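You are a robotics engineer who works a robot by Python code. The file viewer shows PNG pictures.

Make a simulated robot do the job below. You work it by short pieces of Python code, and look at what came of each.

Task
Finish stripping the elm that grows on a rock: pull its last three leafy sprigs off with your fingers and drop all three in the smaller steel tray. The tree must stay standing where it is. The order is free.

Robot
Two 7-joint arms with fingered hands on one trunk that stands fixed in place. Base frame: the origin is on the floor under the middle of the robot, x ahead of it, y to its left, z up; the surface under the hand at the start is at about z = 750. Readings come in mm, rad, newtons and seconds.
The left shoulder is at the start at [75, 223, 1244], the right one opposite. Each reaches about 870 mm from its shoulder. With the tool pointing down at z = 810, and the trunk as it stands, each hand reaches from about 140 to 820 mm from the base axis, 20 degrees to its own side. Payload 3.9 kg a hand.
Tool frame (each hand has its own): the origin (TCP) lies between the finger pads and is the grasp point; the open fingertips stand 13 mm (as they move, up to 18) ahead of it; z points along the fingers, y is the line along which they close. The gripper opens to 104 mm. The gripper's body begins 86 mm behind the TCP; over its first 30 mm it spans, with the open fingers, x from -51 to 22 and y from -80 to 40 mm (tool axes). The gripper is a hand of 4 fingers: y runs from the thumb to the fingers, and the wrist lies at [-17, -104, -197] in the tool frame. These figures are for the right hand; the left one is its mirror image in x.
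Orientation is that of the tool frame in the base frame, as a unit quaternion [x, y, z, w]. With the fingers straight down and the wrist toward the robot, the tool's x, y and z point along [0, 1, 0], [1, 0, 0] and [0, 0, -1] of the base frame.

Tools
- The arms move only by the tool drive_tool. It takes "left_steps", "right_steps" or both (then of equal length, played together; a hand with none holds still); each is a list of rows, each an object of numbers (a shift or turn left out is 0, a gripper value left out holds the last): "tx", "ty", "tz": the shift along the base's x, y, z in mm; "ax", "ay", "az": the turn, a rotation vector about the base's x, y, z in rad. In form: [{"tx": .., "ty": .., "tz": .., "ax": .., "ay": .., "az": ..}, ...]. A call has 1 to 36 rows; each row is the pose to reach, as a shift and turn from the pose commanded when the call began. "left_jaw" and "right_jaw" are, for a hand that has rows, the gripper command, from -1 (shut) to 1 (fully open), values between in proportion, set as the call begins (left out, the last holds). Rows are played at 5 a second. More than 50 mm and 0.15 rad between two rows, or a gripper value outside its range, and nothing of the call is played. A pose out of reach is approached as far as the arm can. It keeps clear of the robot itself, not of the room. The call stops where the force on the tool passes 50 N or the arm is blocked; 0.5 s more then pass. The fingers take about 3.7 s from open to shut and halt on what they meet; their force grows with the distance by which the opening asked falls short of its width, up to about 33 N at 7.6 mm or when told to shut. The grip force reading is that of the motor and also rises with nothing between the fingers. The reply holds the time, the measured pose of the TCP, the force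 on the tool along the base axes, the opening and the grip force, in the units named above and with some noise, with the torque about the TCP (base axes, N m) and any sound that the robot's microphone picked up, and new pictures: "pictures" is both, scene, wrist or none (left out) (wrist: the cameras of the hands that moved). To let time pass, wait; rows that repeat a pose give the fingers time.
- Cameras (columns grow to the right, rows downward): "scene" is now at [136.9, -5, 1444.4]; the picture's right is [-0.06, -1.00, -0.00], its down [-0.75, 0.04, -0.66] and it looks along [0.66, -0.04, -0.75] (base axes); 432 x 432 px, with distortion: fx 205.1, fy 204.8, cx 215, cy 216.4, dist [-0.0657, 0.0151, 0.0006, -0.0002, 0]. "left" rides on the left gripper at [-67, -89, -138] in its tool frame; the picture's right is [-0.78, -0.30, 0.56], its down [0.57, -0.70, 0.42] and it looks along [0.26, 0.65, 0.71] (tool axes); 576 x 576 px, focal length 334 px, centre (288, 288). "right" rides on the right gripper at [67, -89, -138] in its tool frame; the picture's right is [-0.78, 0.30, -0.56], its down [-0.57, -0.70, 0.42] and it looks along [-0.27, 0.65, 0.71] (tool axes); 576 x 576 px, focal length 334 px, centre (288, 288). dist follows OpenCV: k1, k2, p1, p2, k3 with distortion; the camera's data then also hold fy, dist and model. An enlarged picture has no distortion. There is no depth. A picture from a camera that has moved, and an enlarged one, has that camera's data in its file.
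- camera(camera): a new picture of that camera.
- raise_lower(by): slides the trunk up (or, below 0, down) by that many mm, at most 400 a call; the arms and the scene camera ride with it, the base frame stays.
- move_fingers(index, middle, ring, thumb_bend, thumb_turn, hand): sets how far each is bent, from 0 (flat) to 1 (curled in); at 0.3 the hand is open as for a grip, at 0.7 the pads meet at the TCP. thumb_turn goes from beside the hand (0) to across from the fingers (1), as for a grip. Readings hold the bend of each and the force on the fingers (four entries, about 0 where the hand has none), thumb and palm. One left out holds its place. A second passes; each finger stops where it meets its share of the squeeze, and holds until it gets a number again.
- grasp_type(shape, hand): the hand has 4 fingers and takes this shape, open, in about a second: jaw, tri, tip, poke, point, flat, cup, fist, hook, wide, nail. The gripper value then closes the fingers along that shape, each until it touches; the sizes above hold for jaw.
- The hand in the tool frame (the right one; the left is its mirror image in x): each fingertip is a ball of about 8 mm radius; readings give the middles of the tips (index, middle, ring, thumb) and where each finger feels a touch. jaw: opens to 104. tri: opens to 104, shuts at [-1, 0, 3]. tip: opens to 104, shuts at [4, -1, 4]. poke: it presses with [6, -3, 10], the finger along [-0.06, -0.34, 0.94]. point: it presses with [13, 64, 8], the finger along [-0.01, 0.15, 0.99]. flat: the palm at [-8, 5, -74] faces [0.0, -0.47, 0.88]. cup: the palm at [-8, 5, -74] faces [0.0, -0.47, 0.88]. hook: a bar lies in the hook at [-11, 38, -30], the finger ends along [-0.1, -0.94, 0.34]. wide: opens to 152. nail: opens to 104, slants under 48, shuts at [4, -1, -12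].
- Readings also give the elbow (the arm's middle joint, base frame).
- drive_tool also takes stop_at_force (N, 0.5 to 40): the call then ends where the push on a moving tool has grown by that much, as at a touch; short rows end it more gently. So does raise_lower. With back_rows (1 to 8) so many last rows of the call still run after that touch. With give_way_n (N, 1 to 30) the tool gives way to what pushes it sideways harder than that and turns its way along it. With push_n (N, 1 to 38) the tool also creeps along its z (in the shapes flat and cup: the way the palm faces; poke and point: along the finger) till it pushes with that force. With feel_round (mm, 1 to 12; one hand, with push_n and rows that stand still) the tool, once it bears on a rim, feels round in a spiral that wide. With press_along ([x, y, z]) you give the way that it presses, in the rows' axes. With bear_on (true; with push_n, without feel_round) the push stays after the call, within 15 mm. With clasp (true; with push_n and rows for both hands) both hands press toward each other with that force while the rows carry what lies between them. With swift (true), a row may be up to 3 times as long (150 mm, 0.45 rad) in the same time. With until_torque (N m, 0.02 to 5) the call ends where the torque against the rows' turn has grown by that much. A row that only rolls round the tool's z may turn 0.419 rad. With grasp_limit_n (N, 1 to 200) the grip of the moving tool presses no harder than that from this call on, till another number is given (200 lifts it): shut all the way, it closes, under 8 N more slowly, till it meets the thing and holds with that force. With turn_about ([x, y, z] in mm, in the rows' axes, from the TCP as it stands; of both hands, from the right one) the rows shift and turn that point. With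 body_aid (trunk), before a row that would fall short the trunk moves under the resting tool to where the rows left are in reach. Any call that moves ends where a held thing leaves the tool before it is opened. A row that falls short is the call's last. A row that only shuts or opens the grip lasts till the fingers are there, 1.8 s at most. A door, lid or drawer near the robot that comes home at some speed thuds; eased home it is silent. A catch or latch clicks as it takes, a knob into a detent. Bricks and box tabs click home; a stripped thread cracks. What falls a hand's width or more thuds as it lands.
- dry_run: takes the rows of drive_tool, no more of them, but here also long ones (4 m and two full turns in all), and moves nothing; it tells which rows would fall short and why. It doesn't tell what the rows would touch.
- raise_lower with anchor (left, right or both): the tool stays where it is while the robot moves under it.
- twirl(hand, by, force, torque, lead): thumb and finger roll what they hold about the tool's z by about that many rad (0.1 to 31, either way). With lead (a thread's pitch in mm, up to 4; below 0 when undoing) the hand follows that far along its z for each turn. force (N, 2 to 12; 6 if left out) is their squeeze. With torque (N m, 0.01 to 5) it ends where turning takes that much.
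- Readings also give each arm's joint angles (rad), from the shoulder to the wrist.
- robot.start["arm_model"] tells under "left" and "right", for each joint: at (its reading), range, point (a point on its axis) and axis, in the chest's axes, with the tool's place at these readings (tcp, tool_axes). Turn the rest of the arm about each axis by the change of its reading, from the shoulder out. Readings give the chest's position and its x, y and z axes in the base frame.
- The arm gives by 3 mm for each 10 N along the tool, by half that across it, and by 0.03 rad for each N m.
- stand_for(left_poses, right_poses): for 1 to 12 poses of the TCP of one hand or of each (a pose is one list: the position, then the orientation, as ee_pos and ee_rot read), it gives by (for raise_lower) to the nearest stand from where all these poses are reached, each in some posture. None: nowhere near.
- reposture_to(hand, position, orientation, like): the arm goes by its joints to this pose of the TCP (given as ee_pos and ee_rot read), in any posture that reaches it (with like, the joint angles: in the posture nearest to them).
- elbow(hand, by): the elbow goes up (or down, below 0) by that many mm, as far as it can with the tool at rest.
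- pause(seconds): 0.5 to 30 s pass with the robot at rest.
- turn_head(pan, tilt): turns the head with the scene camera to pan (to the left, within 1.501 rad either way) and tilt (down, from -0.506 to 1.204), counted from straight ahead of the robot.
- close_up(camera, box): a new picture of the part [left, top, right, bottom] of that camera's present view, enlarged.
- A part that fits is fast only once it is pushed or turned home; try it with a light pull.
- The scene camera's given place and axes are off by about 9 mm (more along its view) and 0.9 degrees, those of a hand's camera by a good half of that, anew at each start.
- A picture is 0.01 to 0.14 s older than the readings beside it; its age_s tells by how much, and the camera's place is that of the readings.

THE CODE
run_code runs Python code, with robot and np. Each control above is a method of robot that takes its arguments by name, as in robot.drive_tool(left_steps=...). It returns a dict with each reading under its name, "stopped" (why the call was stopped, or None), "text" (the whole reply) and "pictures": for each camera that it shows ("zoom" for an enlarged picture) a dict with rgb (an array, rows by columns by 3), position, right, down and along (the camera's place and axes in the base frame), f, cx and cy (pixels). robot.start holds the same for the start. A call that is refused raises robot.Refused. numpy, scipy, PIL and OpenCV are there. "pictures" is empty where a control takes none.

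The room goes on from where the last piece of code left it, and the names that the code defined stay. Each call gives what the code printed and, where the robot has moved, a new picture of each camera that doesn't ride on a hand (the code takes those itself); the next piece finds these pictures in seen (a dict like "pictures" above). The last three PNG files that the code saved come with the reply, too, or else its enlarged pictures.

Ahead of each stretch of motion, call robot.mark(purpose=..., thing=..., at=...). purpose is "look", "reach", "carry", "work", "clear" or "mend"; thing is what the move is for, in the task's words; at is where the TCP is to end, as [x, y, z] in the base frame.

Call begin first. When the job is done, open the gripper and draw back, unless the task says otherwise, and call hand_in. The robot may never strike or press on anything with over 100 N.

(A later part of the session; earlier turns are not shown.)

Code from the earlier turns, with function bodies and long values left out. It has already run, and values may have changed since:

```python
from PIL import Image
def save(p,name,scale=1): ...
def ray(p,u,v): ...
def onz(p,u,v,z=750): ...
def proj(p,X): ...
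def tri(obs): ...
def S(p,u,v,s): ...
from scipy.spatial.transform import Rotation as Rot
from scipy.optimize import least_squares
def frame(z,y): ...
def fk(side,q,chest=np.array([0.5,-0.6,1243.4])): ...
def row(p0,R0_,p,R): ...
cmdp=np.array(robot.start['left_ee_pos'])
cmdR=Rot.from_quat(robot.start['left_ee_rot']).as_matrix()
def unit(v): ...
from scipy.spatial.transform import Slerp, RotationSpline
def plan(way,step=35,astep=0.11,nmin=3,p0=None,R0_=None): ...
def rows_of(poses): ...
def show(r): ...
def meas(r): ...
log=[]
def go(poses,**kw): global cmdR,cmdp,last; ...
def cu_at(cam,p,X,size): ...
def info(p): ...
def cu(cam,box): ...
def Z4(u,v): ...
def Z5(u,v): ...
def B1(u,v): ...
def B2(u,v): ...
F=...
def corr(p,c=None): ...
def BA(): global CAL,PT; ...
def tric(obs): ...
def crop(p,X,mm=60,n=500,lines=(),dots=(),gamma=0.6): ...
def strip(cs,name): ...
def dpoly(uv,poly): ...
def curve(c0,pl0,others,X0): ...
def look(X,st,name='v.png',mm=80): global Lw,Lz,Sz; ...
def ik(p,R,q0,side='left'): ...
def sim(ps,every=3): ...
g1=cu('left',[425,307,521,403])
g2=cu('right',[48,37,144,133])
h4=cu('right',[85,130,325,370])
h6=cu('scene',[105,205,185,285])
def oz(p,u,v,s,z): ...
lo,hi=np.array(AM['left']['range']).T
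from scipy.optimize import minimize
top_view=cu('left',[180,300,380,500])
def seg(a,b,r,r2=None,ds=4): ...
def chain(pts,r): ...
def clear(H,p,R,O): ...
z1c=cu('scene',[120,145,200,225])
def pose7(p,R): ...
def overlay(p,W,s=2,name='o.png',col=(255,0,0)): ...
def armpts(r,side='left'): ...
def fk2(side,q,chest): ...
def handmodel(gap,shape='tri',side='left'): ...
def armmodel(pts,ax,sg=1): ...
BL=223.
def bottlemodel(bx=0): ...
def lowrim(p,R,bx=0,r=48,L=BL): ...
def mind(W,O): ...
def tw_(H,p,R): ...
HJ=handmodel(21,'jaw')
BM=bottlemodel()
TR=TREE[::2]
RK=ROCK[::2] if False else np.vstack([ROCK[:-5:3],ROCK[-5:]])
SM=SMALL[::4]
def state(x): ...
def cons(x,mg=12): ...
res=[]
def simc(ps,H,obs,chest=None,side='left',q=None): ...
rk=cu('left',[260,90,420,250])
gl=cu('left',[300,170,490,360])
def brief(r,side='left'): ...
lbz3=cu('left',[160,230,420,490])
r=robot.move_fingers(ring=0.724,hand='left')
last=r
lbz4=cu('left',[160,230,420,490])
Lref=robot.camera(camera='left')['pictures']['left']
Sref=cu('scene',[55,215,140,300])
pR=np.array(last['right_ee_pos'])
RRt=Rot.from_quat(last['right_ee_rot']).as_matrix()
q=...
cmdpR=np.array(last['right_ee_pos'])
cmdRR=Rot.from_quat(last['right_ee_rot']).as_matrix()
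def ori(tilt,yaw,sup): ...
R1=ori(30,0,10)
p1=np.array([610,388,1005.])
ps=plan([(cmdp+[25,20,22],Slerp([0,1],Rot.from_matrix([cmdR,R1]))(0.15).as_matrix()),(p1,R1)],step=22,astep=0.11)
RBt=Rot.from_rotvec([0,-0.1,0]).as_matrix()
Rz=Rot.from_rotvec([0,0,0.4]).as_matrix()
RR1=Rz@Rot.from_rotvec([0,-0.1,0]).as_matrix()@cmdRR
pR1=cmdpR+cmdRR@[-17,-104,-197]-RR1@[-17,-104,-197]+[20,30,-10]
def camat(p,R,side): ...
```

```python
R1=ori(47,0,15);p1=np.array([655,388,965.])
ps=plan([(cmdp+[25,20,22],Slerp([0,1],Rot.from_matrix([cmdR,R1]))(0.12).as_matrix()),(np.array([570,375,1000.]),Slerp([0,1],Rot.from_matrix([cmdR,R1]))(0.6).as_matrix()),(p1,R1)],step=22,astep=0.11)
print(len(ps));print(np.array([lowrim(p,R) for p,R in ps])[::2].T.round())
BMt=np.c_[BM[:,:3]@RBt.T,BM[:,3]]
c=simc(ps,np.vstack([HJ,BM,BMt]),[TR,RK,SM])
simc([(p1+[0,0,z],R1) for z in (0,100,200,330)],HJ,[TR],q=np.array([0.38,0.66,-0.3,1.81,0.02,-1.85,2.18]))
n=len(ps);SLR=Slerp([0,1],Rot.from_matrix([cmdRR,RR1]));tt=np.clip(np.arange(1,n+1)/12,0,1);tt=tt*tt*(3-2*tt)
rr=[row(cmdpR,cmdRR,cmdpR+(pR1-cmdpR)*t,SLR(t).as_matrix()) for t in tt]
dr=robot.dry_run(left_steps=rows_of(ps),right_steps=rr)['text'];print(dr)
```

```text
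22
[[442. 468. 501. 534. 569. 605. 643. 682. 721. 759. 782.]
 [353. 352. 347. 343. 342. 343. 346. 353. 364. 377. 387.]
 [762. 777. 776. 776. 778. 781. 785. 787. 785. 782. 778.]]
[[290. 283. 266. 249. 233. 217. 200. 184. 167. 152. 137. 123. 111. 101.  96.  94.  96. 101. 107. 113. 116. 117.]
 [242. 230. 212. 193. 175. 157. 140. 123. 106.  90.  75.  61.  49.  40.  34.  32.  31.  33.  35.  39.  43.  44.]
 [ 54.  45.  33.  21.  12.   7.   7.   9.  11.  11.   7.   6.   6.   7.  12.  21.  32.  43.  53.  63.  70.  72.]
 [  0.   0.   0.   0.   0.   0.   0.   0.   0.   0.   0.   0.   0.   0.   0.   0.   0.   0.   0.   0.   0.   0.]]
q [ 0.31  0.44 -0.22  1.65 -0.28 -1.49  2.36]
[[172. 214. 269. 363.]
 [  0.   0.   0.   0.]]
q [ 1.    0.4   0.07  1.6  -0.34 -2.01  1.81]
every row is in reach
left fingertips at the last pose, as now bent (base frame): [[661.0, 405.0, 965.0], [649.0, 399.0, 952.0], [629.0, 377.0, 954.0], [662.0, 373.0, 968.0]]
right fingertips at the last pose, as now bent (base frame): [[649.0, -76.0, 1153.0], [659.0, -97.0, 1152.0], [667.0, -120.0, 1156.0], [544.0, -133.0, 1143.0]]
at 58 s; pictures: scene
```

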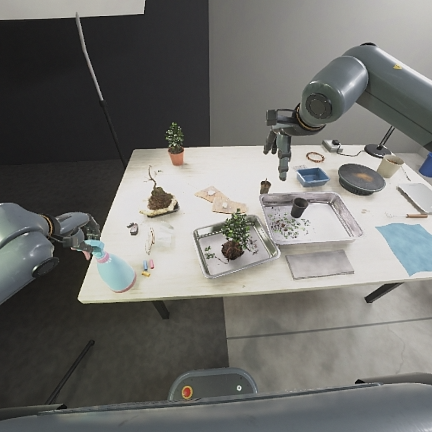

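```python
BC=RBt@np.array([0,0,BL])
SL=Slerp([0,1],Rot.from_matrix([cmdR,R1]))
def tcp_for(c,R): return np.array(c,float)-R@BC
way=[(tcp_for([495,325,788],SL(0.1).as_matrix()),SL(0.1).as_matrix()),(tcp_for([600,378,800],SL(0.42).as_matrix()),SL(0.42).as_matrix()),(p1,R1)]
ps=plan(way,step=22,astep=0.11)
print(len(ps));print(np.array([lowrim(p,R) for p,R in ps])[::2].T.round())
c=simc(ps,np.vstack([HJ,BM,BMt]),[TR,RK,SM])
n=len(ps);tt=np.clip(np.arange(1,n+1)/12,0,1);tt=tt*tt*(3-2*tt)
rr=[row(cmdpR,cmdRR,cmdpR+(pR1-cmdpR)*t,SLR(t).as_matrix()) for t in tt]
dr=robot.dry_run(left_steps=rows_of(ps),right_steps=rr)['text'];print(dr)
if dr.startswith('every') and c[:,:3].min()>15:
    robot.mark(purpose='mend',thing='fallen top sprig, reached with the spray bottle',at=p1.tolist())
    r=go(ps,right_steps=rr);cmdpR,cmdRR=pR1,RR1
    lbz5=cu('left',[160,230,420,490]);save(lbz5,'l2.png',1.5)
    Rw=robot.camera(camera='right')['pictures']['right'];Rw['cam']='right';save(Rw,'r.png',1.5)
    save(cu('scene',[20,120,200,300]),'s.png',2)
```

```text
22
[[439. 453. 478. 506. 538. 575. 616. 660. 705. 751. 782.]
 [356. 375. 393. 411. 420. 414. 410. 407. 403. 397. 389.]
 [762. 778. 779. 775. 773. 773. 773. 775. 776. 777. 778.]]
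[[292. 292. 285. 276. 266. 257. 247. 237. 225. 211. 196. 182. 170. 158. 149. 142. 136. 132. 127. 122. 119. 117.]
 [244. 240. 232. 220. 207. 195. 183. 171. 158. 142. 127. 112.  98.  86.  77.  70.  66.  60.  52.  47.  45.  44.]
 [ 58.  58.  59.  60.  60.  65.  71.  73.  65.  55.  46.  38.  32.  31.  30.  33.  40.  49.  61.  68.  71.  72.]
 [  0.   0.   0.   0.   0.   0.   0.   0.   0.   0.   0.   0.   0.   0.   0.   0.   0.   0.   0.   0.   0.   0.]]
q [ 0.31  0.35 -0.15  1.63 -0.35 -1.47  2.29]
every row is in reach
left fingertips at the last pose, as now bent (base frame): [[661.0, 405.0, 965.0], [649.0, 399.0, 952.0], [629.0, 377.0, 954.0], [662.0, 373.0, 968.0]]
right fingertips at the last pose, as now bent (base frame): [[649.0, -76.0, 1153.0], [659.0, -97.0, 1152.0], [667.0, -120.0, 1156.0], [544.0, -133.0, 1143.0]]
clock: 63.3
left_ee_pos: [656.6, 388.3, 964.8]
left_ee_rot: [-0.118, 0.91, -0.054, 0.394]
left_wrist_force: [-0.3, 0.8, -3.3]
left_wrist_torque: [-0.04, 0.4, 0.02]
left_finger_gap: 17.7
left_gripper_force: 37.9
left_shape: fingers
left_bend: [0.64, 0.66, 0.76, 0.62, 1.0]
left_finger forces: [16.6, 12.7, 16.8, 0.1, 28.8, 0.1]
left_fingertips: [[-7.4, 14.9, 4.0], [10.7, 13.1, 3.7], [28.8, -5.0, -11.0], [-3.2, -17.3, 2.0]]
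left_touch: [[-8.9, 10.9, 3.6], [10.8, 8.5, 3.4], [25.1, -2.4, -5.2], [-2.4, -12.0, 1.8]]
left_joint angles: [0.314, 0.354, -0.147, 1.627, -0.344, -1.463, 2.281]
left_elbow: [193.0, 310.5, 995.9]
left joints allow a turn about the tool's z of: [6.283, -2.618]
right joints allow a turn about the tool's z of: [5.934, -0.175]
chest position: [0.3, -0.7, 1243.0]
at 63 s; pictures: scene, l2.png, r.png, s.png
```

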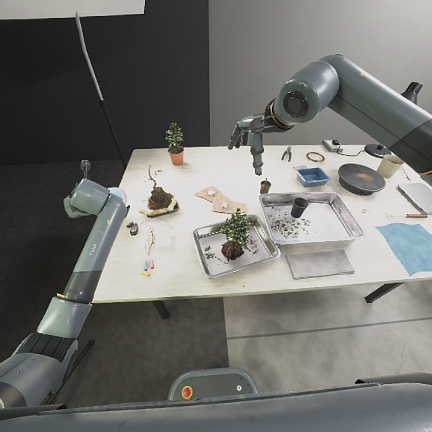

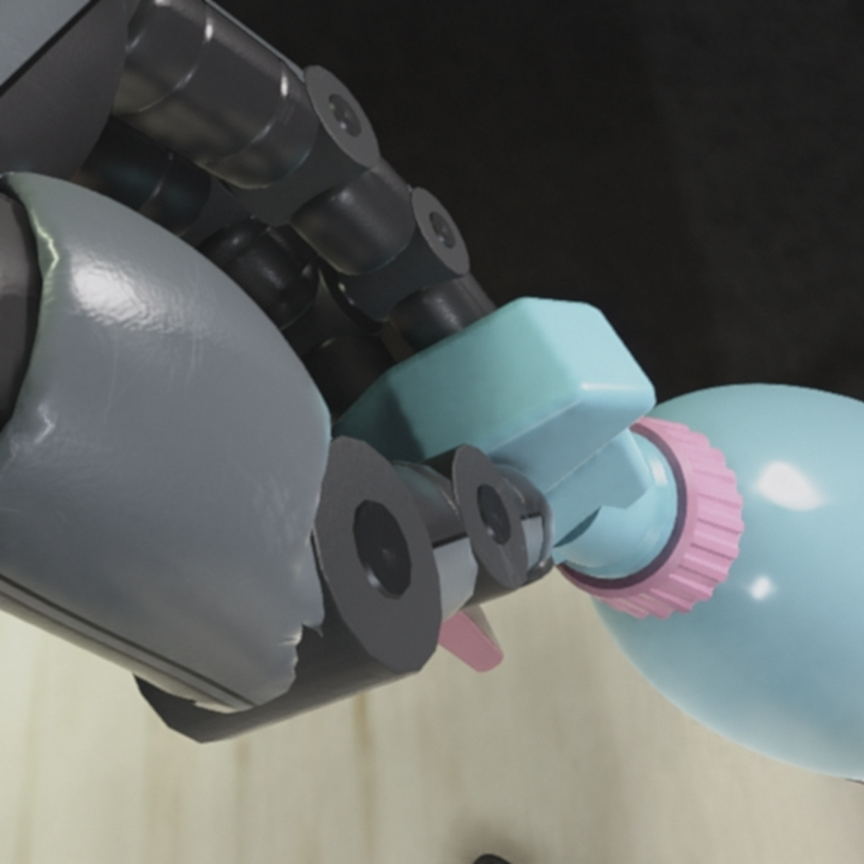

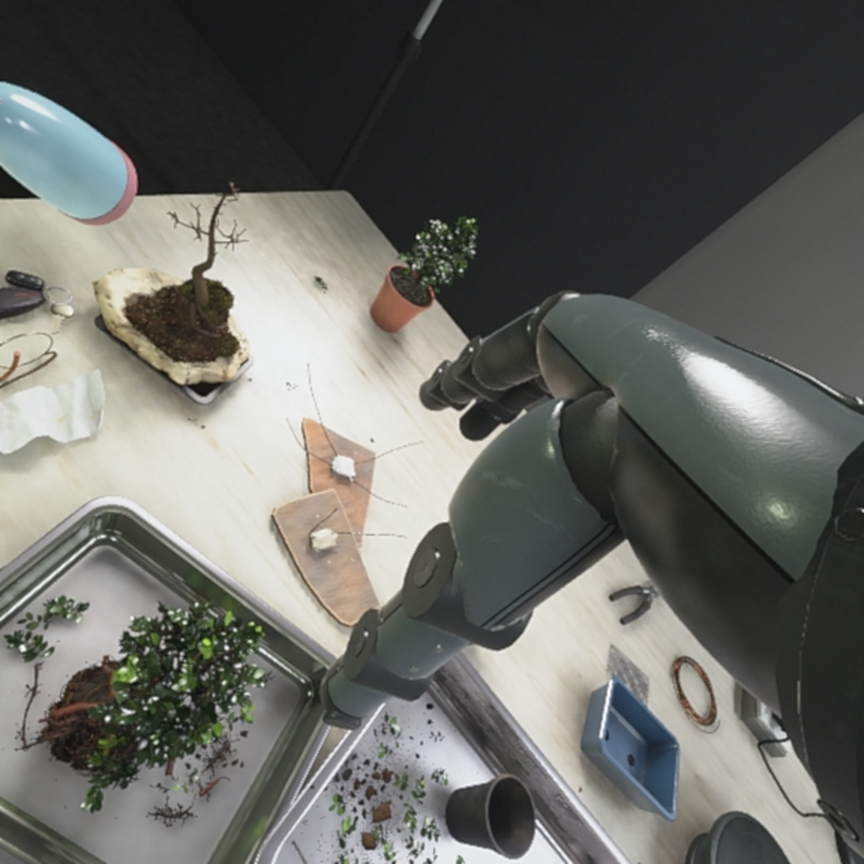

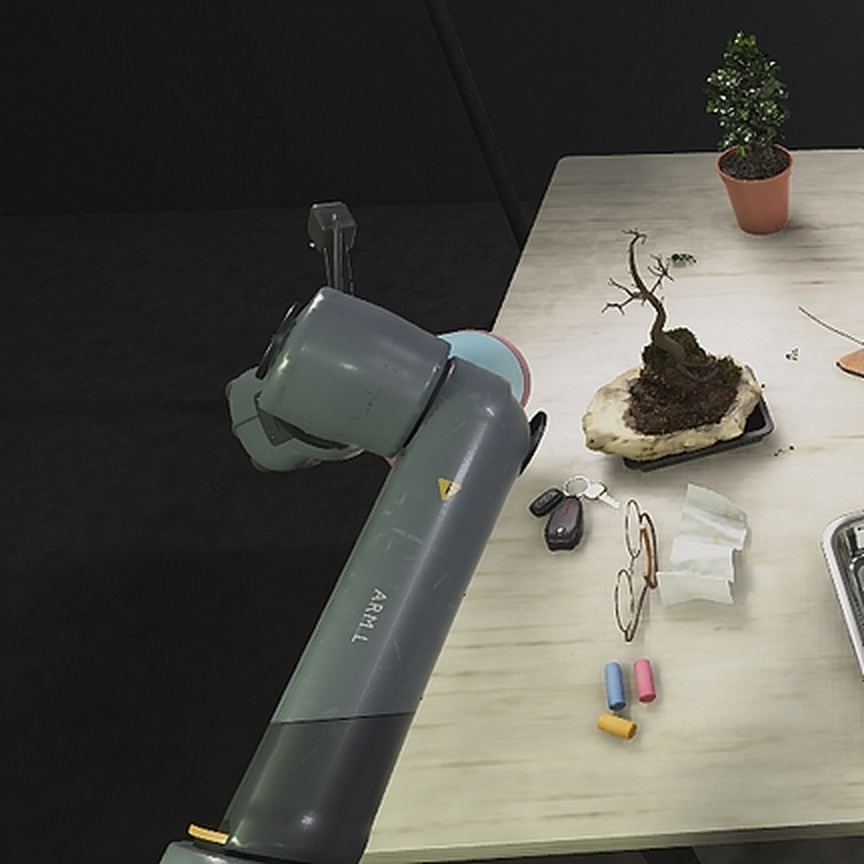

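```python
Sb=cu('scene',[85,160,157,232]);Rb=cu('right',[0,40,130,170]);rb=last
Lbf=robot.camera(camera='left')['pictures']['left'];Lbf['cam']='left'
print(robot.dry_run(left_steps=[{'tz':float(z)} for z in (100,200,260,320)],right_steps=[{'tz':float(z)} for z in (100,200,260,320)])['text'])
r=robot.raise_lower(by=-315,anchor='both');last=r;log.append(r);print(r['text'])
lbz6=cu('left',[160,230,420,490]);save(lbz6,'l2.png',1.5)
Rw=robot.camera(camera='right')['pictures']['right'];Rw['cam']='right'
Rz1=cu('right',[0,40,290,330]);save(Rz1,'r.png',1.5)
```

```text
every row is in reach
left fingertips at the last pose, as now bent (base frame): [[661.0, 405.0, 1285.0], [649.0, 398.0, 1272.0], [630.0, 376.0, 1273.0], [662.0, 373.0, 1289.0]]
right fingertips at the last pose, as now bent (base frame): [[649.0, -76.0, 1473.0], [659.0, -97.0, 1472.0], [668.0, -119.0, 1476.0], [544.0, -133.0, 1463.0]]
clock: 69.1
left_ee_pos: [656.2, 388.9, 964.6]
left_ee_rot: [-0.121, 0.909, -0.051, 0.397]
left_wrist_force: [-0.5, 0.6, -3.4]
left_wrist_torque: [-0.05, 0.36, -0.01]
left_finger_gap: 17.7
left_gripper_force: 37.1
left_shape: fingers
left_bend: [0.64, 0.66, 0.76, 0.62, 1.0]
left_finger forces: [16.6, 12.7, 16.1, 0.0, 28.9, 0.0]
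left_fingertips: [[-7.4, 14.9, 4.0], [10.7, 13.1, 3.7], [28.8, -5.0, -11.0], [-3.2, -17.3, 2.0]]
left_touch: [[-9.1, 10.7, 4.0], [11.2, 7.8, 3.4], [25.3, -2.4, -5.0], [-2.0, -11.5, 1.6]]
left_joint angles: [0.939, 0.461, 0.016, 1.642, -0.257, -2.009, 1.895]
left_elbow: [331.6, 307.3, 816.3]
right_ee_pos: [599.3, -109.0, 1150.8]
right_ee_rot: [0.552, 0.832, 0.039, 0.026]
right_wrist_force: [0.1, 0.4, -1.0]
right_wrist_torque: [0.0, -0.01, 0.0]
right_finger_gap: 103.6
right_gripper_force: 0.2
right_shape: jaw
right_bend: [0.3, 0.3, 0.3, 0.3, 0.98]
right_finger forces: [0.0, 0.0, 0.0, 0.0, 0.1, 0.0]
right_fingertips: [[11.6, 58.8, 2.4], [-11.9, 60.2, 4.0], [-35.5, 59.9, -0.2], [-0.1, -59.6, 0.8]]
right_joint angles: [1.845, 0.913, -0.691, 1.018, -1.744, 1.691, -2.997]
right_elbow: [321.9, -332.9, 1085.9]
trunk travel left (down, up): [-382.0, 558.0]
chest position: [0.7, 1.0, 931.3]
chest axes: [[1.0, 0.0, -0.0004], [0.0, 1.0, -0.0001], [0.0004, 0.0001, 1.0]]
head pan, tilt: [-0.056, 0.845]
at 69 s; pictures: scene, l2.png, r.png
```

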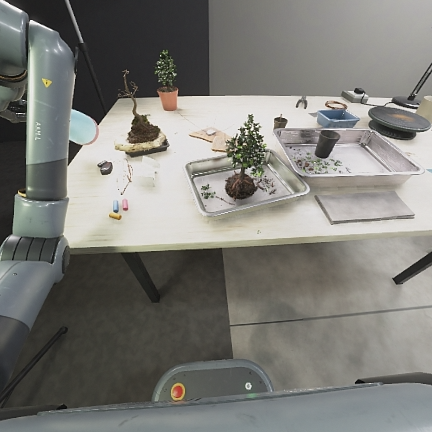

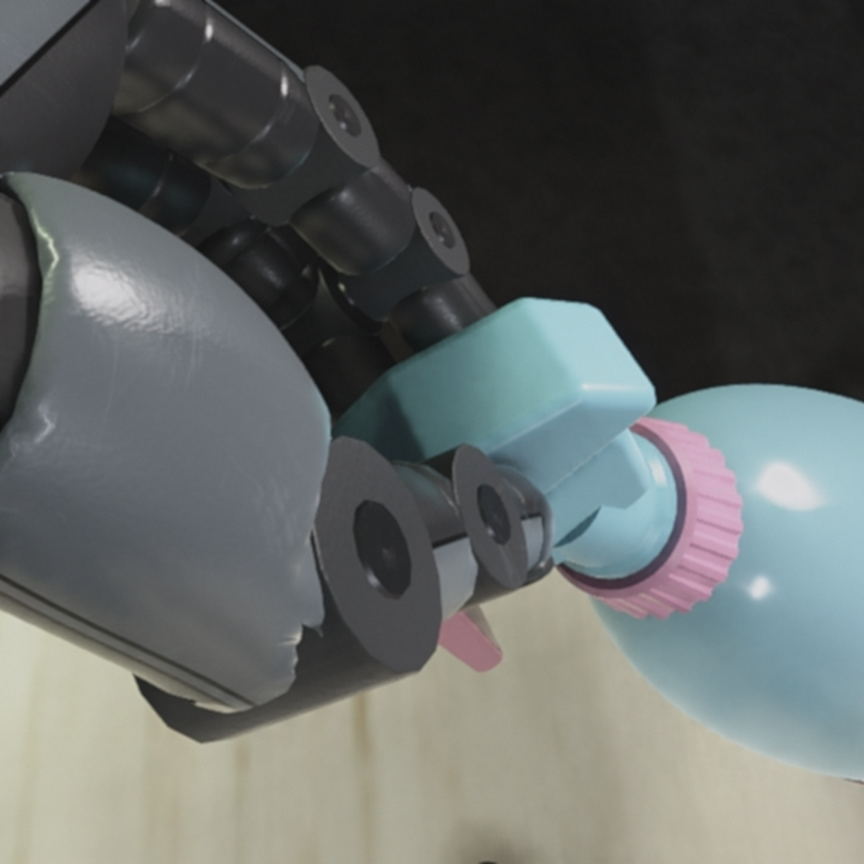

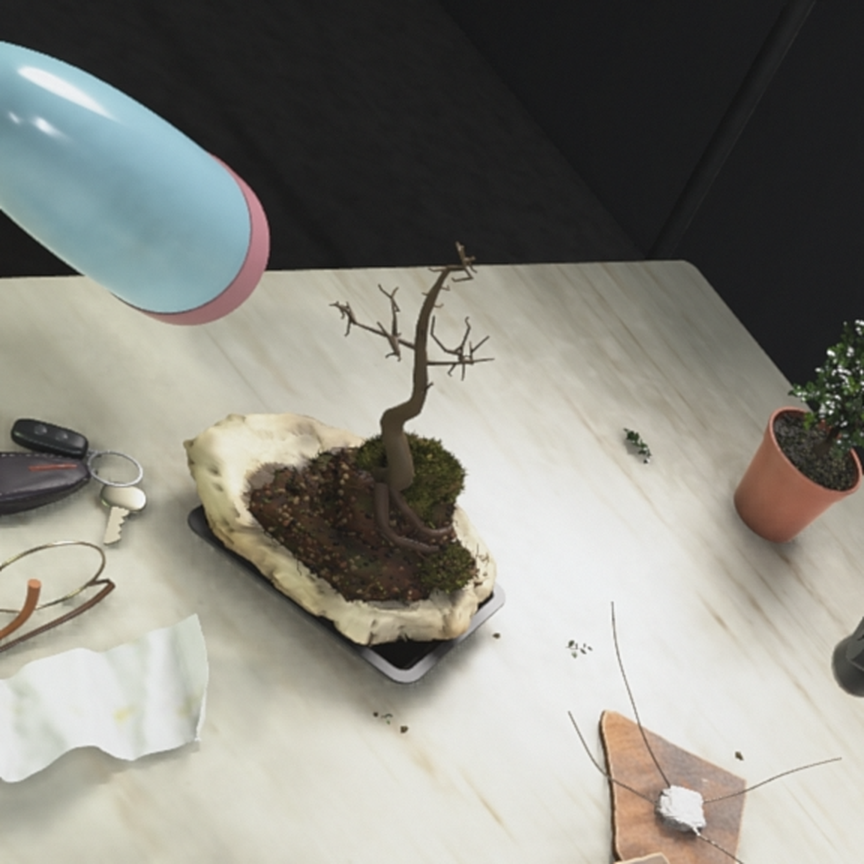

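```python
Sl1=cu('scene',[60,60,190,190]);save(Sl1,'s.png',2.5)
Rz2=cu('right',[165,140,261,236]);Rz3=cu('right',[110,200,290,380])
Image.fromarray(np.hstack([Rz2['rgb'],Rz3['rgb']]).astype(np.uint8)).save('g.png')
Lw=robot.camera(camera='left')['pictures']['left'];Lw['cam']='left';Lb2=Lw;save(Lw,'l.png',1.5);rb2=last
```

```text
at 69 s; pictures: s.png, g.png, l.png
```

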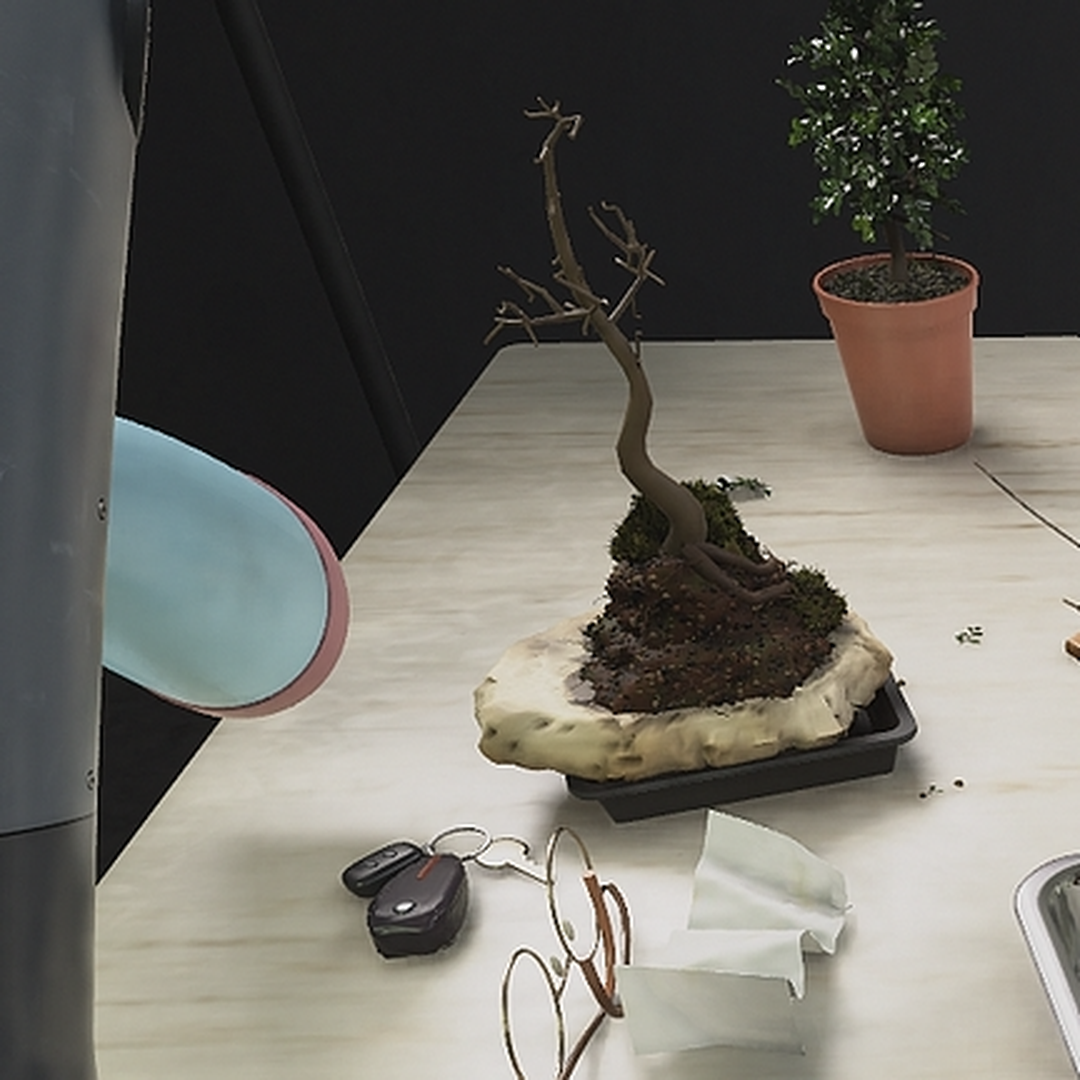

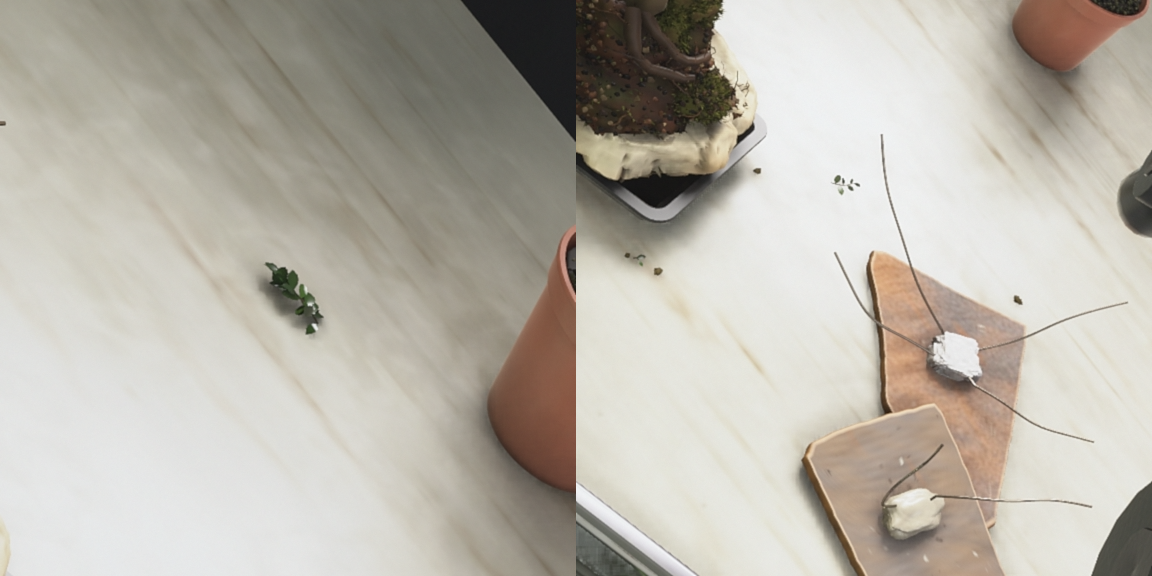

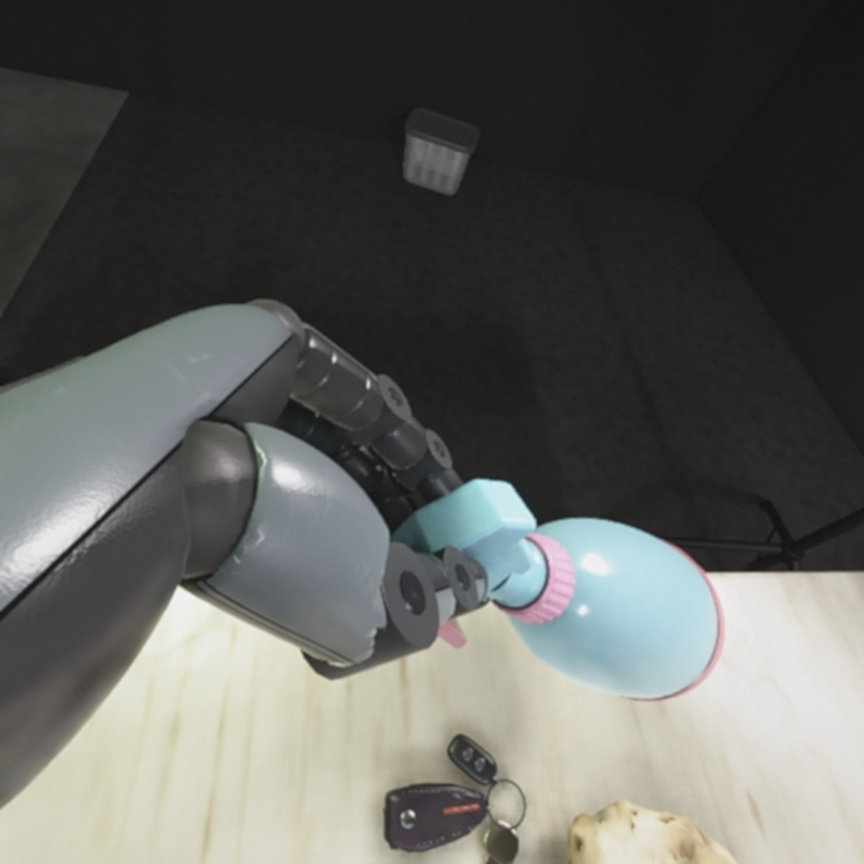

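```python
F['wire']+=[(Rz3,882-576,135),S(Sl1,975,462,2.5),S(h4,70,79,1.5)]
F['crumb']+=[(Rz3,658-576,271),S(Sl1,959,783,2.5),S(rk,841,356,1.5)]
F['crumb2']+=[(Rz3,1018-576,300),S(h4,327,256,1.5)]
F['crumb3']=[(Rz3,757-576,171),S(top_view,571,687,1.5),S(z1c,628,588,2)]
F['sprigtip']=[(g1,55,104),(g2,813-576,250),(Rz2,266,264),S(rk,48,321,1.5)]
F['sprigbase']=[(g1,104,227),(g2,905-576,318),(Rz2,319,325)]
F['rivet']=[S(gl,171,501,1.5),S(h6,316,281,2),S(Sl1,404,908,2.5),S(Lb2,409,819,1.5)]
BA()
def circ(c,a,r,n=180):
    a=unit(a);u=unit(np.cross(a,[0.3,0.5,0.1]));v=np.cross(a,u);t=np.linspace(0,2*np.pi,n)[:,None];return c+r*(np.cos(t)*u+np.sin(t)*v)
def fitbase(obs,r_,x0=(-20,0,223)):
    p,R=meas(r_)
    def f(x):
        C=circ(p+R@x,R@(x-[0,-1,3]),48.5)
        return np.concatenate([dpoly((np.array(uv,float)+.5)/s-.5,proj(corr(pic),C))*np.linalg.norm(p+R@x-pic['position'])/pic['f'] for pic,s,uv in obs])
    s=least_squares(f,np.array(x0,float),diff_step=None);print('base in tool',s.x,np.linalg.norm(s.x),'res',s.fun.round(1));return s.x
BC=fitbase([(Rz1,1.5,[(258,196),(269,240),(258,282),(228,313),(190,325)]),(Sl1,2.5,[(325,535),(346,585),(345,640),(318,688),(275,713),(235,718)])],rb2)
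print('rock knob left',*tric([S(Rz1,186,443,1.5),S(Sl1,480,745,2.5),S(rk,275,780,1.5)]))
print('rock left top',*tric([S(Rz1,232,416,1.5),S(Sl1,474,692,2.5),S(Lb2,622,802,1.5)]))
print('soil edge',*tric([S(Rz1,262,465,1.5),S(Sl1,568,690,2.5)]))
print('lowtwig',*tric([S(Rz1,331,304,1.5),S(Sl1,486,343,2.5),S(rk,92,256,1.5)]))
overlay(Sl1,np.vstack([RK,TR[::2]]),2.5,'o1.png');overlay(Rz1,np.vstack([RK,TR[::2]]),1.5,'o2.png')
```

```text
top_elbow [813.91 195.03 995.09] [0.2, 0.5, 0.3]
top_elbowend [806.32 197.6  992.08] [0.3, 0.4, 0.2]
top_fork [815.76 202.16 993.54] [0.2, 0.1, 0.1]
top_twig [820.02 215.73 995.3 ] [0.1, 0.1, 0.0]
lowtwig [789.2  242.17 933.37] [0.1, 0.1, 0.1]
lowelbow [793.95 237.69 939.13] [0.1, 0.1, 0.1]
twigA [826.42 222.84 948.28] [0.2, 0.0, 0.1]
twigB [828.   223.7  934.23] [0.1, 0.2, 0.1]
junction [806.6  217.07 936.63] [0.2, 0.1, 0.2]
frontend [792.56 195.85 944.75] [0.1, 0.1]
twigC [815.87 194.   928.4 ] [0.2, 0.2, 0.1]
wire [888.44  85.56 853.46] [0.8, 0.3, 0.9, 0.2, 0.2, 1.5, 0.2]
slab [909.3  53.9 756.5] [0.8, 3.2, 0.5, 0.9]
crumb [786.25  98.68 755.37] [1.2, 0.3, 0.8, 0.3, 0.9, 1.3]
crumb2 [986.84 -21.09 755.59] [0.8, 0.2, 0.3, 0.3]
right_tip [801.21 160.1  931.34] [0.2, 0.6, 0.1, 0.4]
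stick [ 580.42 -195.39  760.84] [0.0, 0.1]
slabc [ 817.39 -194.76  769.74] [0.1, 0.3]
rimdot [ 632.14 -247.72  815.91] [0.1, 0.2]
crumb3 [877.77 132.69 757.38] [0.3, 0.1, 0.2]
sprigtip [1108.25  264.73  761.54] [0.2, 0.3, 0.1, 3.7]
sprigbase [1111.07  232.52  760.27] [0.7, 0.3, 1.1]
rivet [677.91 303.11 769.57] [2.0, 0.2, 0.6, 1.3]
known [1.65 0.2 ]
known [ 0.77 -0.03]
known [0.29 1.32]
known [-0.46 -0.26]
known [-0.66  0.36]
[[-2.84 -2.4   1.54  5.51  7.08 -6.83]
 [-1.31 -2.48  3.34 -4.55 -9.48 -4.45]
 [ 7.56  1.27 -8.34  7.4  -2.45 -3.29]]
sd [0.75 0.54 1.08 1.09 1.72 2.01] [0.79 0.65 0.82]
base in tool [-13.28   4.68 215.12] 215.57719681990926 res [2.1 0.  1.1 1.5 1.1 0.6 0.5 0.8 1.3 0.9 0.7]
rock knob left [771.04 295.27 785.24] [1.9, 1.2, 2.2]
rock left top [797.47 300.53 794.99] [0.6, 0.5, 0.4]
soil edge [788.42 258.16 800.97] [1.5, 1.5]
lowtwig [787.93 244.89 933.54] [0.8, 1.5, 1.4]
at 69 s; pictures: o1.png, o2.png
```

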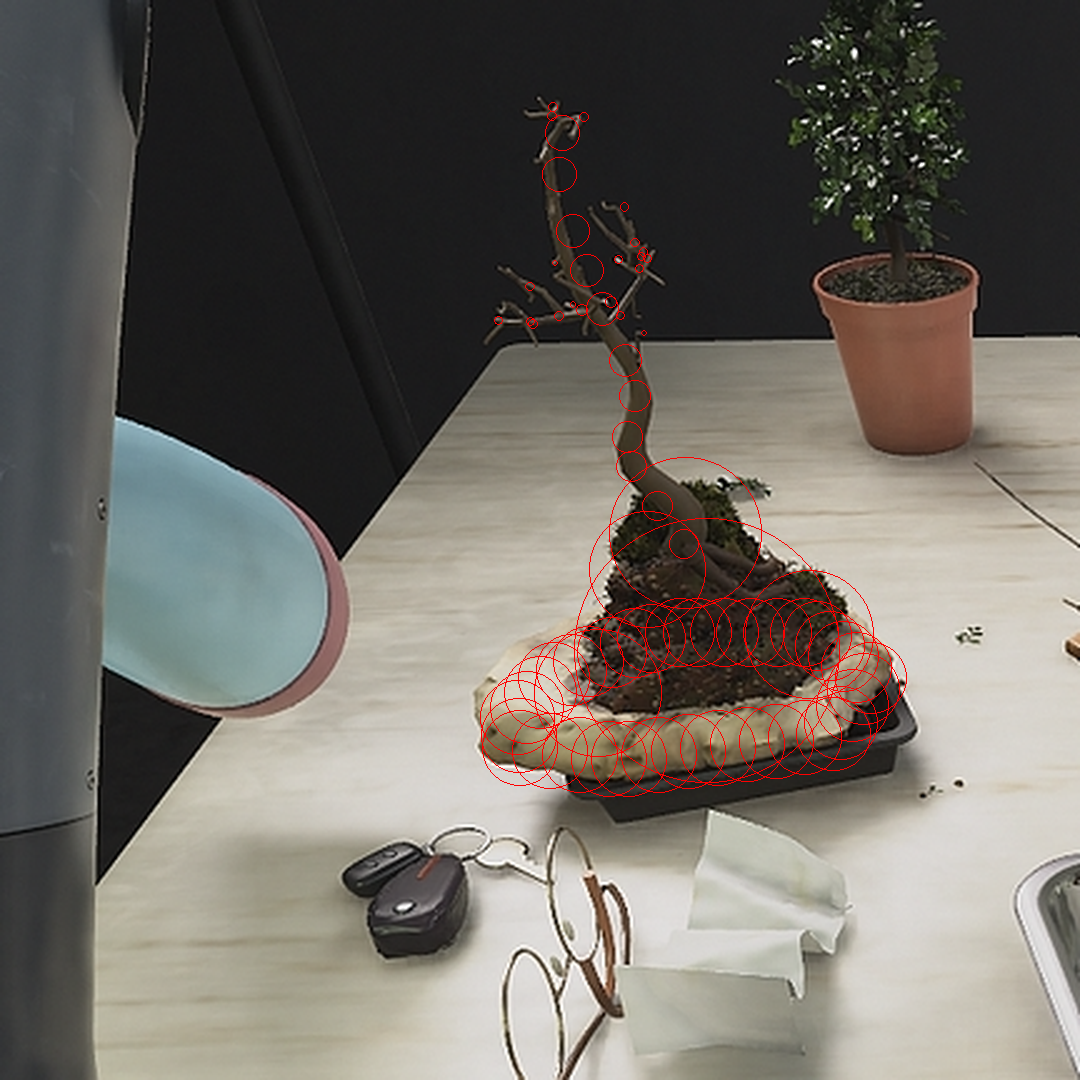

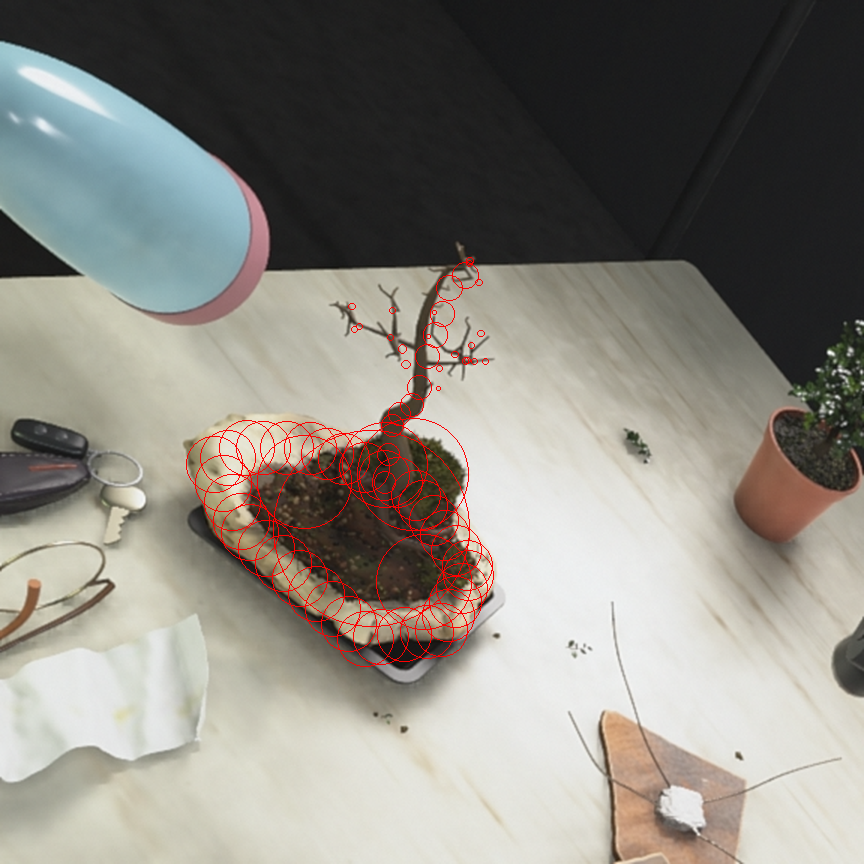

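```python
ROCK=np.vstack([chain([(800,288,790),(778,281,786),(770,238,782),(788,150,780),(830,138,784),(875,170,788),(877,232,790),(870,248,791),(850,270,791),(835,282,791),(800,288,790)],16)[::3],
 [[822,205,800,58],[835,205,845,32],[835,225,830,25],[815,255,788,28],[825,160,805,28]]])
HULL=np.vstack([ROCK,seg((830,225,848),(812,286,790),16,16,8),seg((838,225,848),(842,277,790),16,16,8),seg((818,222,848),(785,283,788),16,16,8)])
RK=ROCK;ZT=752.
def setbottle(bc):
    global BC,RBt,BL,BMt
    BC=np.array(bc,float);RBt=frame(BC-[0,-1,3],[0,1,0]);BL=np.linalg.norm(BC)
    BM=bottlemodel();BMt=np.c_[BM[:,:3]@RBt.T,BM[:,3]]
setbottle([-12,7,217])
def lr(p,R): return lowrim(p,R@RBt,0,48.5,BL)
chest=np.array(last['chest position'])
def st7(q): return fk2('left',q,chest)
def clr(q,rock=None):
    p,R,pts,ax=st7(q);W=np.vstack([tw_(HJ,p,R),armmodel(pts,ax)]);WB=np.vstack([W,tw_(BMt,p,R)])
    tab=np.hypot(np.maximum(403-W[:,0],0),np.maximum(W[:,2]-ZT,0))-W[:,3]
    return np.array([mind(WB,TR),mind(WB,RK if rock is None else rock),mind(WB,SM),tab.min(),np.linalg.norm(pts[5]-chest-[75,223,0])])
def best(yt,mg,rock,q0,ext=643):
    s=minimize(lambda q:-lr(*st7(q)[:2])[0]/100,q0,method='SLSQP',bounds=list(zip(lo+0.1,hi-0.1)),constraints=[{'type':'ineq','fun':lambda q:(clr(q,rock)-[mg+3,mg,10,10,ext])*[1,1,1,1,-1]/10},{'type':'eq','fun':lambda q:(lr(*st7(q)[:2])[1:]-[yt,ZT+3])/10}],options={'maxiter':200})
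    p,R,pts,ax=st7(s.x);print(s.x,'\nrim',lr(p,R),'tcp',p,'z',R[:,2],'y',R[:,1],'wr',pts[5],'el',pts[3],clr(s.x),clr(s.x,HULL)[1]);return s.x
stage=[(np.array([720,388,915.]),ori(68,0,26)),(np.array([860,385,865.]),ori(80,-5,32))]
for mg,rock in [(12,RK),(12,HULL),(20,HULL)]:
    q=best(248.5,mg,rock,res[0][:7]);p,R,_,_=st7(q)
    print(robot.dry_run(left_steps=rows_of(stage+[(p+[dx,0,0],R) for dx in (-5,0,4,8,12,16,20)]))['text'].split('\n')[0])
```

```text
[ 1.27  0.22  0.28  0.28 -0.69 -0.44  2.53] 
rim [1130.14  248.49  754.99] tcp [928.88 306.72 830.74] z [ 0.93 -0.33 -0.17] y [ 0.25  0.9  -0.36] wr [715.28 272.1  885.72] el [374.57 222.44 884.9 ] [ 26.61  11.99  11.34  25.54 643.  ] 11.739725380610533
left hand would fall short: row 6, 7, 8, 9 (row 6: the arm is stretched; short by 3.0 mm and 0.0 rad; no clear posture reaches the last pose from here; with body_aid the robot looks for a place from which the rows are in reach)
[ 1.29  0.2   0.42  0.26 -0.83 -0.41  2.52] 
rim [1130.22  248.48  754.99] tcp [929.07 307.51 830.41] z [ 0.93 -0.33 -0.16] y [ 0.26  0.9  -0.35] wr [715.06 273.46 884.13] el [375.3  221.26 888.28] [ 27.23  12.01  10.    25.4  643.  ] 11.98728786590721
left hand would fall short: row 6, 7, 8, 9 (row 6: the arm is stretched; short by 3.0 mm and 0.0 rad; no clear posture reaches the last pose from here; with body_aid the robot looks for a place from which the rows are in reach)
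[ 1.2   0.36 -0.35  0.42 -0.12 -0.51  2.59] 
rim [1127.3  248.5  755. ] tcp [928.69 311.5  833.88] z [ 0.92 -0.35 -0.18] y [ 0.27  0.9  -0.35] wr [714.8  281.76 890.56] el [369.77 249.81 871.64] [ 33.77  20.    10.12  29.85 643.  ] 19.999998298026156
left hand would fall short: row 6, 7, 8, 9 (row 6: the arm is stretched; short by 3.0 mm and 0.0 rad; no clear posture reaches the last pose from here; with body_aid the robot looks for a place from which the rows are in reach)
at 69 s; pictures: scene
```

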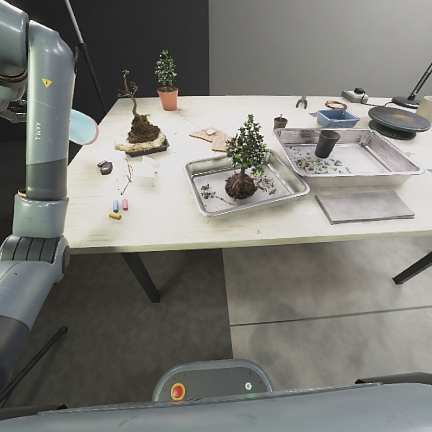

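```python
RF=frame([0.92,-0.35,-0.2],[0.26,0.89,-0.38])
def tcp_rim(X,R): return np.array(X,float)-lr(np.zeros(3),R)
pF=tcp_rim([1125,248.5,ZT+6],RF);print(pF,np.linalg.norm(pF+RF@[17,-104,-197]-chest-[75,223,0]))
pH=pF+[0,0,24]
ps=plan([(np.array([735,386,918.]),ori(66,0,21)),(np.array([860,365,875.]),ori(77,-10,24)),(pH,RF)],step=22,astep=0.08)
print(len(ps));print(np.array([lr(p,R) for p,R in ps])[::2].T.round())
def simb(ps):
    q=np.array(last['left_joint angles']);out=[]
    for p,R in ps:
        q,e=ik(p-chest+[0.5,-0.6,1243.4],R,q);out.append(list(clr(q,HULL))+[e])
    print(np.array(out).T.round(0));print('q',q);return np.array(out)
c=simb(ps+[(pF,RF)])
dr=robot.dry_run(left_steps=rows_of(ps+[(pF,RF)]))['text'];print(dr)
```

```text
[927.95 310.91 841.13] 643.1138651729882
18
[[ 796.  843.  899.  948.  992. 1036. 1077. 1107. 1123.]
 [ 397.  397.  397.  389.  373.  355.  327.  284.  252.]
 [ 787.  785.  789.  789.  785.  784.  785.  782.  782.]]
[[122. 121. 120. 120. 122. 121. 113. 105.  97.  92.  86.  73.  61.  49.  37.  26.  20.  17.  28.]
 [ 54.  57.  60.  67.  75.  82.  82.  79.  68.  61.  56.  52.  50.  49.  48.  48.  46.  44.  27.]
 [ 89.  97. 109. 114. 102.  89.  80.  70.  61.  52.  44.  37.  35.  34.  35.  38.  42.  44.  26.]
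 [ 29.  27.  23.  18.  13.   8.   6.   4.   3.   3.   5.  10.  18.  28.  41.  56.  62.  61.  37.]
 [480. 481. 483. 488. 494. 503. 515. 528. 542. 556. 570. 585. 600. 613. 626. 635. 641. 643. 643.]
 [  0.   0.   0.   0.   0.   0.   0.   0.   0.   0.   0.   0.   0.   0.   0.   0.   0.   0.   0.]]
q [ 1.23  0.31 -0.15  0.4  -0.18 -0.56  2.46]
every row is in reach
left fingertips at the last pose, as now bent (base frame): [[939.0, 326.0, 842.0], [932.0, 318.0, 826.0], [908.0, 302.0, 819.0], [927.0, 297.0, 850.0]]
at 69 s; pictures: scene
```

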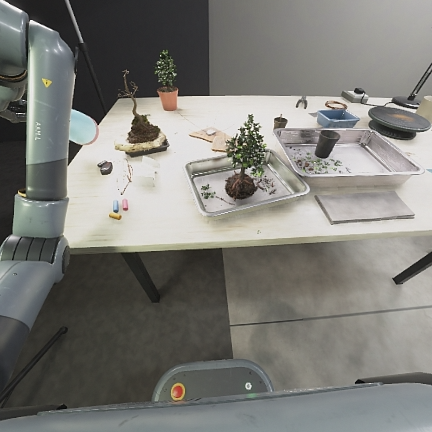

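```python
RF=frame([0.92,-0.345,-0.185],[0.25,0.87,-0.43])
pF=tcp_rim([1125,248.5,ZT+6],RF);print(pF,np.linalg.norm(pF+RF@[17,-104,-197]-chest-[75,223,0]))
pH=pF+[0,0,22]
ps=plan([(np.array([790,390,950.]),ori(55,0,18)),(np.array([885,372,895.]),ori(70,-8,23)),(pH,RF)],step=22,astep=0.08)
print(len(ps));print(np.array([lr(p,R) for p,R in ps])[::2].T.round())
c=simb(ps+[(pF,RF)])
dr=robot.dry_run(left_steps=rows_of(ps+[(pF,RF)]))['text'];print(dr)
def views(X=(1110,248,760),size=130):
    global Lw,Lz,Rw,Rz,Sz
    Lw=robot.camera(camera='left')['pictures']['left'];Lw['cam']='left'
    Rw=robot.camera(camera='right')['pictures']['right'];Rw['cam']='right'
    Rz=cu_at('right',Rw,X,size);Rwide=cu('right',[0,40,290,330]);Lz=cu('left',[276,276,576,576]);Sz=cu('scene',[50,50,200,200])
    Image.fromarray(np.hstack([Rz['rgb'],Rwide['rgb']]).astype(np.uint8)).resize((1440,720),Image.LANCZOS).save('r.png')
    Image.fromarray(np.hstack([Lz['rgb'],np.array(Image.fromarray(Sz['rgb'].astype(np.uint8)).resize((576,576),Image.LANCZOS))]).astype(np.uint8)).resize((1440,720),Image.LANCZOS).save('l.png')
    print('rim at',lr(*meas(last)),'clear',clr(np.array(last['left_joint angles']),HULL))
if dr.startswith('every') and c[:,:4].min()>15:
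    robot.mark(purpose='mend',thing='fallen top sprig, reached with the spray bottle',at=pF.tolist())
    r=go(ps);views()
```

```text
[926.66 309.89 838.79] 642.5075358637496
18
[[ 795.  837.  887.  937.  991. 1040. 1084. 1112. 1124.]
 [ 397.  398.  399.  400.  390.  374.  348.  293.  253.]
 [ 788.  791.  793.  792.  793.  786.  781.  780.  780.]]
[[122. 120. 119. 119. 121. 122. 115. 109.  97.  80.  63.  48.  39.  35.  30.  22.  19.  18.  28.]
 [ 55.  58.  63.  70.  80.  90. 100. 109. 108.  99.  89.  79.  73.  66.  57.  50.  43.  40.  24.]
 [ 89.  98. 113. 124. 120. 116. 113. 110. 105.  99.  90.  80.  70.  62.  54.  47.  43.  42.  26.]
 [ 31.  32.  34.  37.  42.  48.  55.  60.  62.  63.  64.  66.  67.  68.  69.  62.  57.  55.  33.]
 [485. 495. 512. 529. 545. 561. 578. 590. 599. 607. 615. 623. 629. 634. 638. 640. 642. 642. 643.]
 [  0.   0.   0.   0.   0.   0.   0.   0.   0.   0.   0.   0.   0.   0.   0.   0.   0.   0.   0.]]
q [ 1.23  0.32 -0.15  0.43 -0.15 -0.58  2.49]
every row is in reach
left fingertips at the last pose, as now bent (base frame): [[937.0, 325.0, 839.0], [931.0, 317.0, 823.0], [907.0, 300.0, 817.0], [926.0, 296.0, 849.0]]
clock: 73.4
left_ee_pos: [927.1, 310.0, 860.9]
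left_ee_rot: [-0.036, 0.771, -0.25, 0.585]
left_wrist_force: [-0.1, -0.8, -3.4]
left_wrist_torque: [0.12, 0.51, 0.01]
left_finger_gap: 18.0
left_gripper_force: 38.3
left_shape: fingers
left_bend: [0.64, 0.66, 0.76, 0.62, 1.0]
left_finger forces: [16.6, 13.3, 17.6, 0.1, 28.7, 0.0]
left_fingertips: [[-7.4, 14.9, 4.0], [10.7, 13.1, 3.7], [29.7, -5.0, -12.3], [-3.2, -17.3, 2.0]]
left_touch: [[-8.4, 11.5, 4.2], [10.4, 8.0, 3.9], [25.0, -1.6, -5.0], [-1.7, -11.9, 1.9]]
left_joint angles: [1.257, 0.314, -0.094, 0.438, -0.152, -0.625, 2.426]
left_elbow: [370.7, 237.2, 884.2]
left joints allow a turn about the tool's z of: [0.524, -0.175]
chest position: [1.0, 0.9, 931.3]
rim at [1125.07  249.08  778.86] clear [ 18.18  41.8   44.62  56.21 642.93]
at 73 s; pictures: scene, r.png, l.png
```

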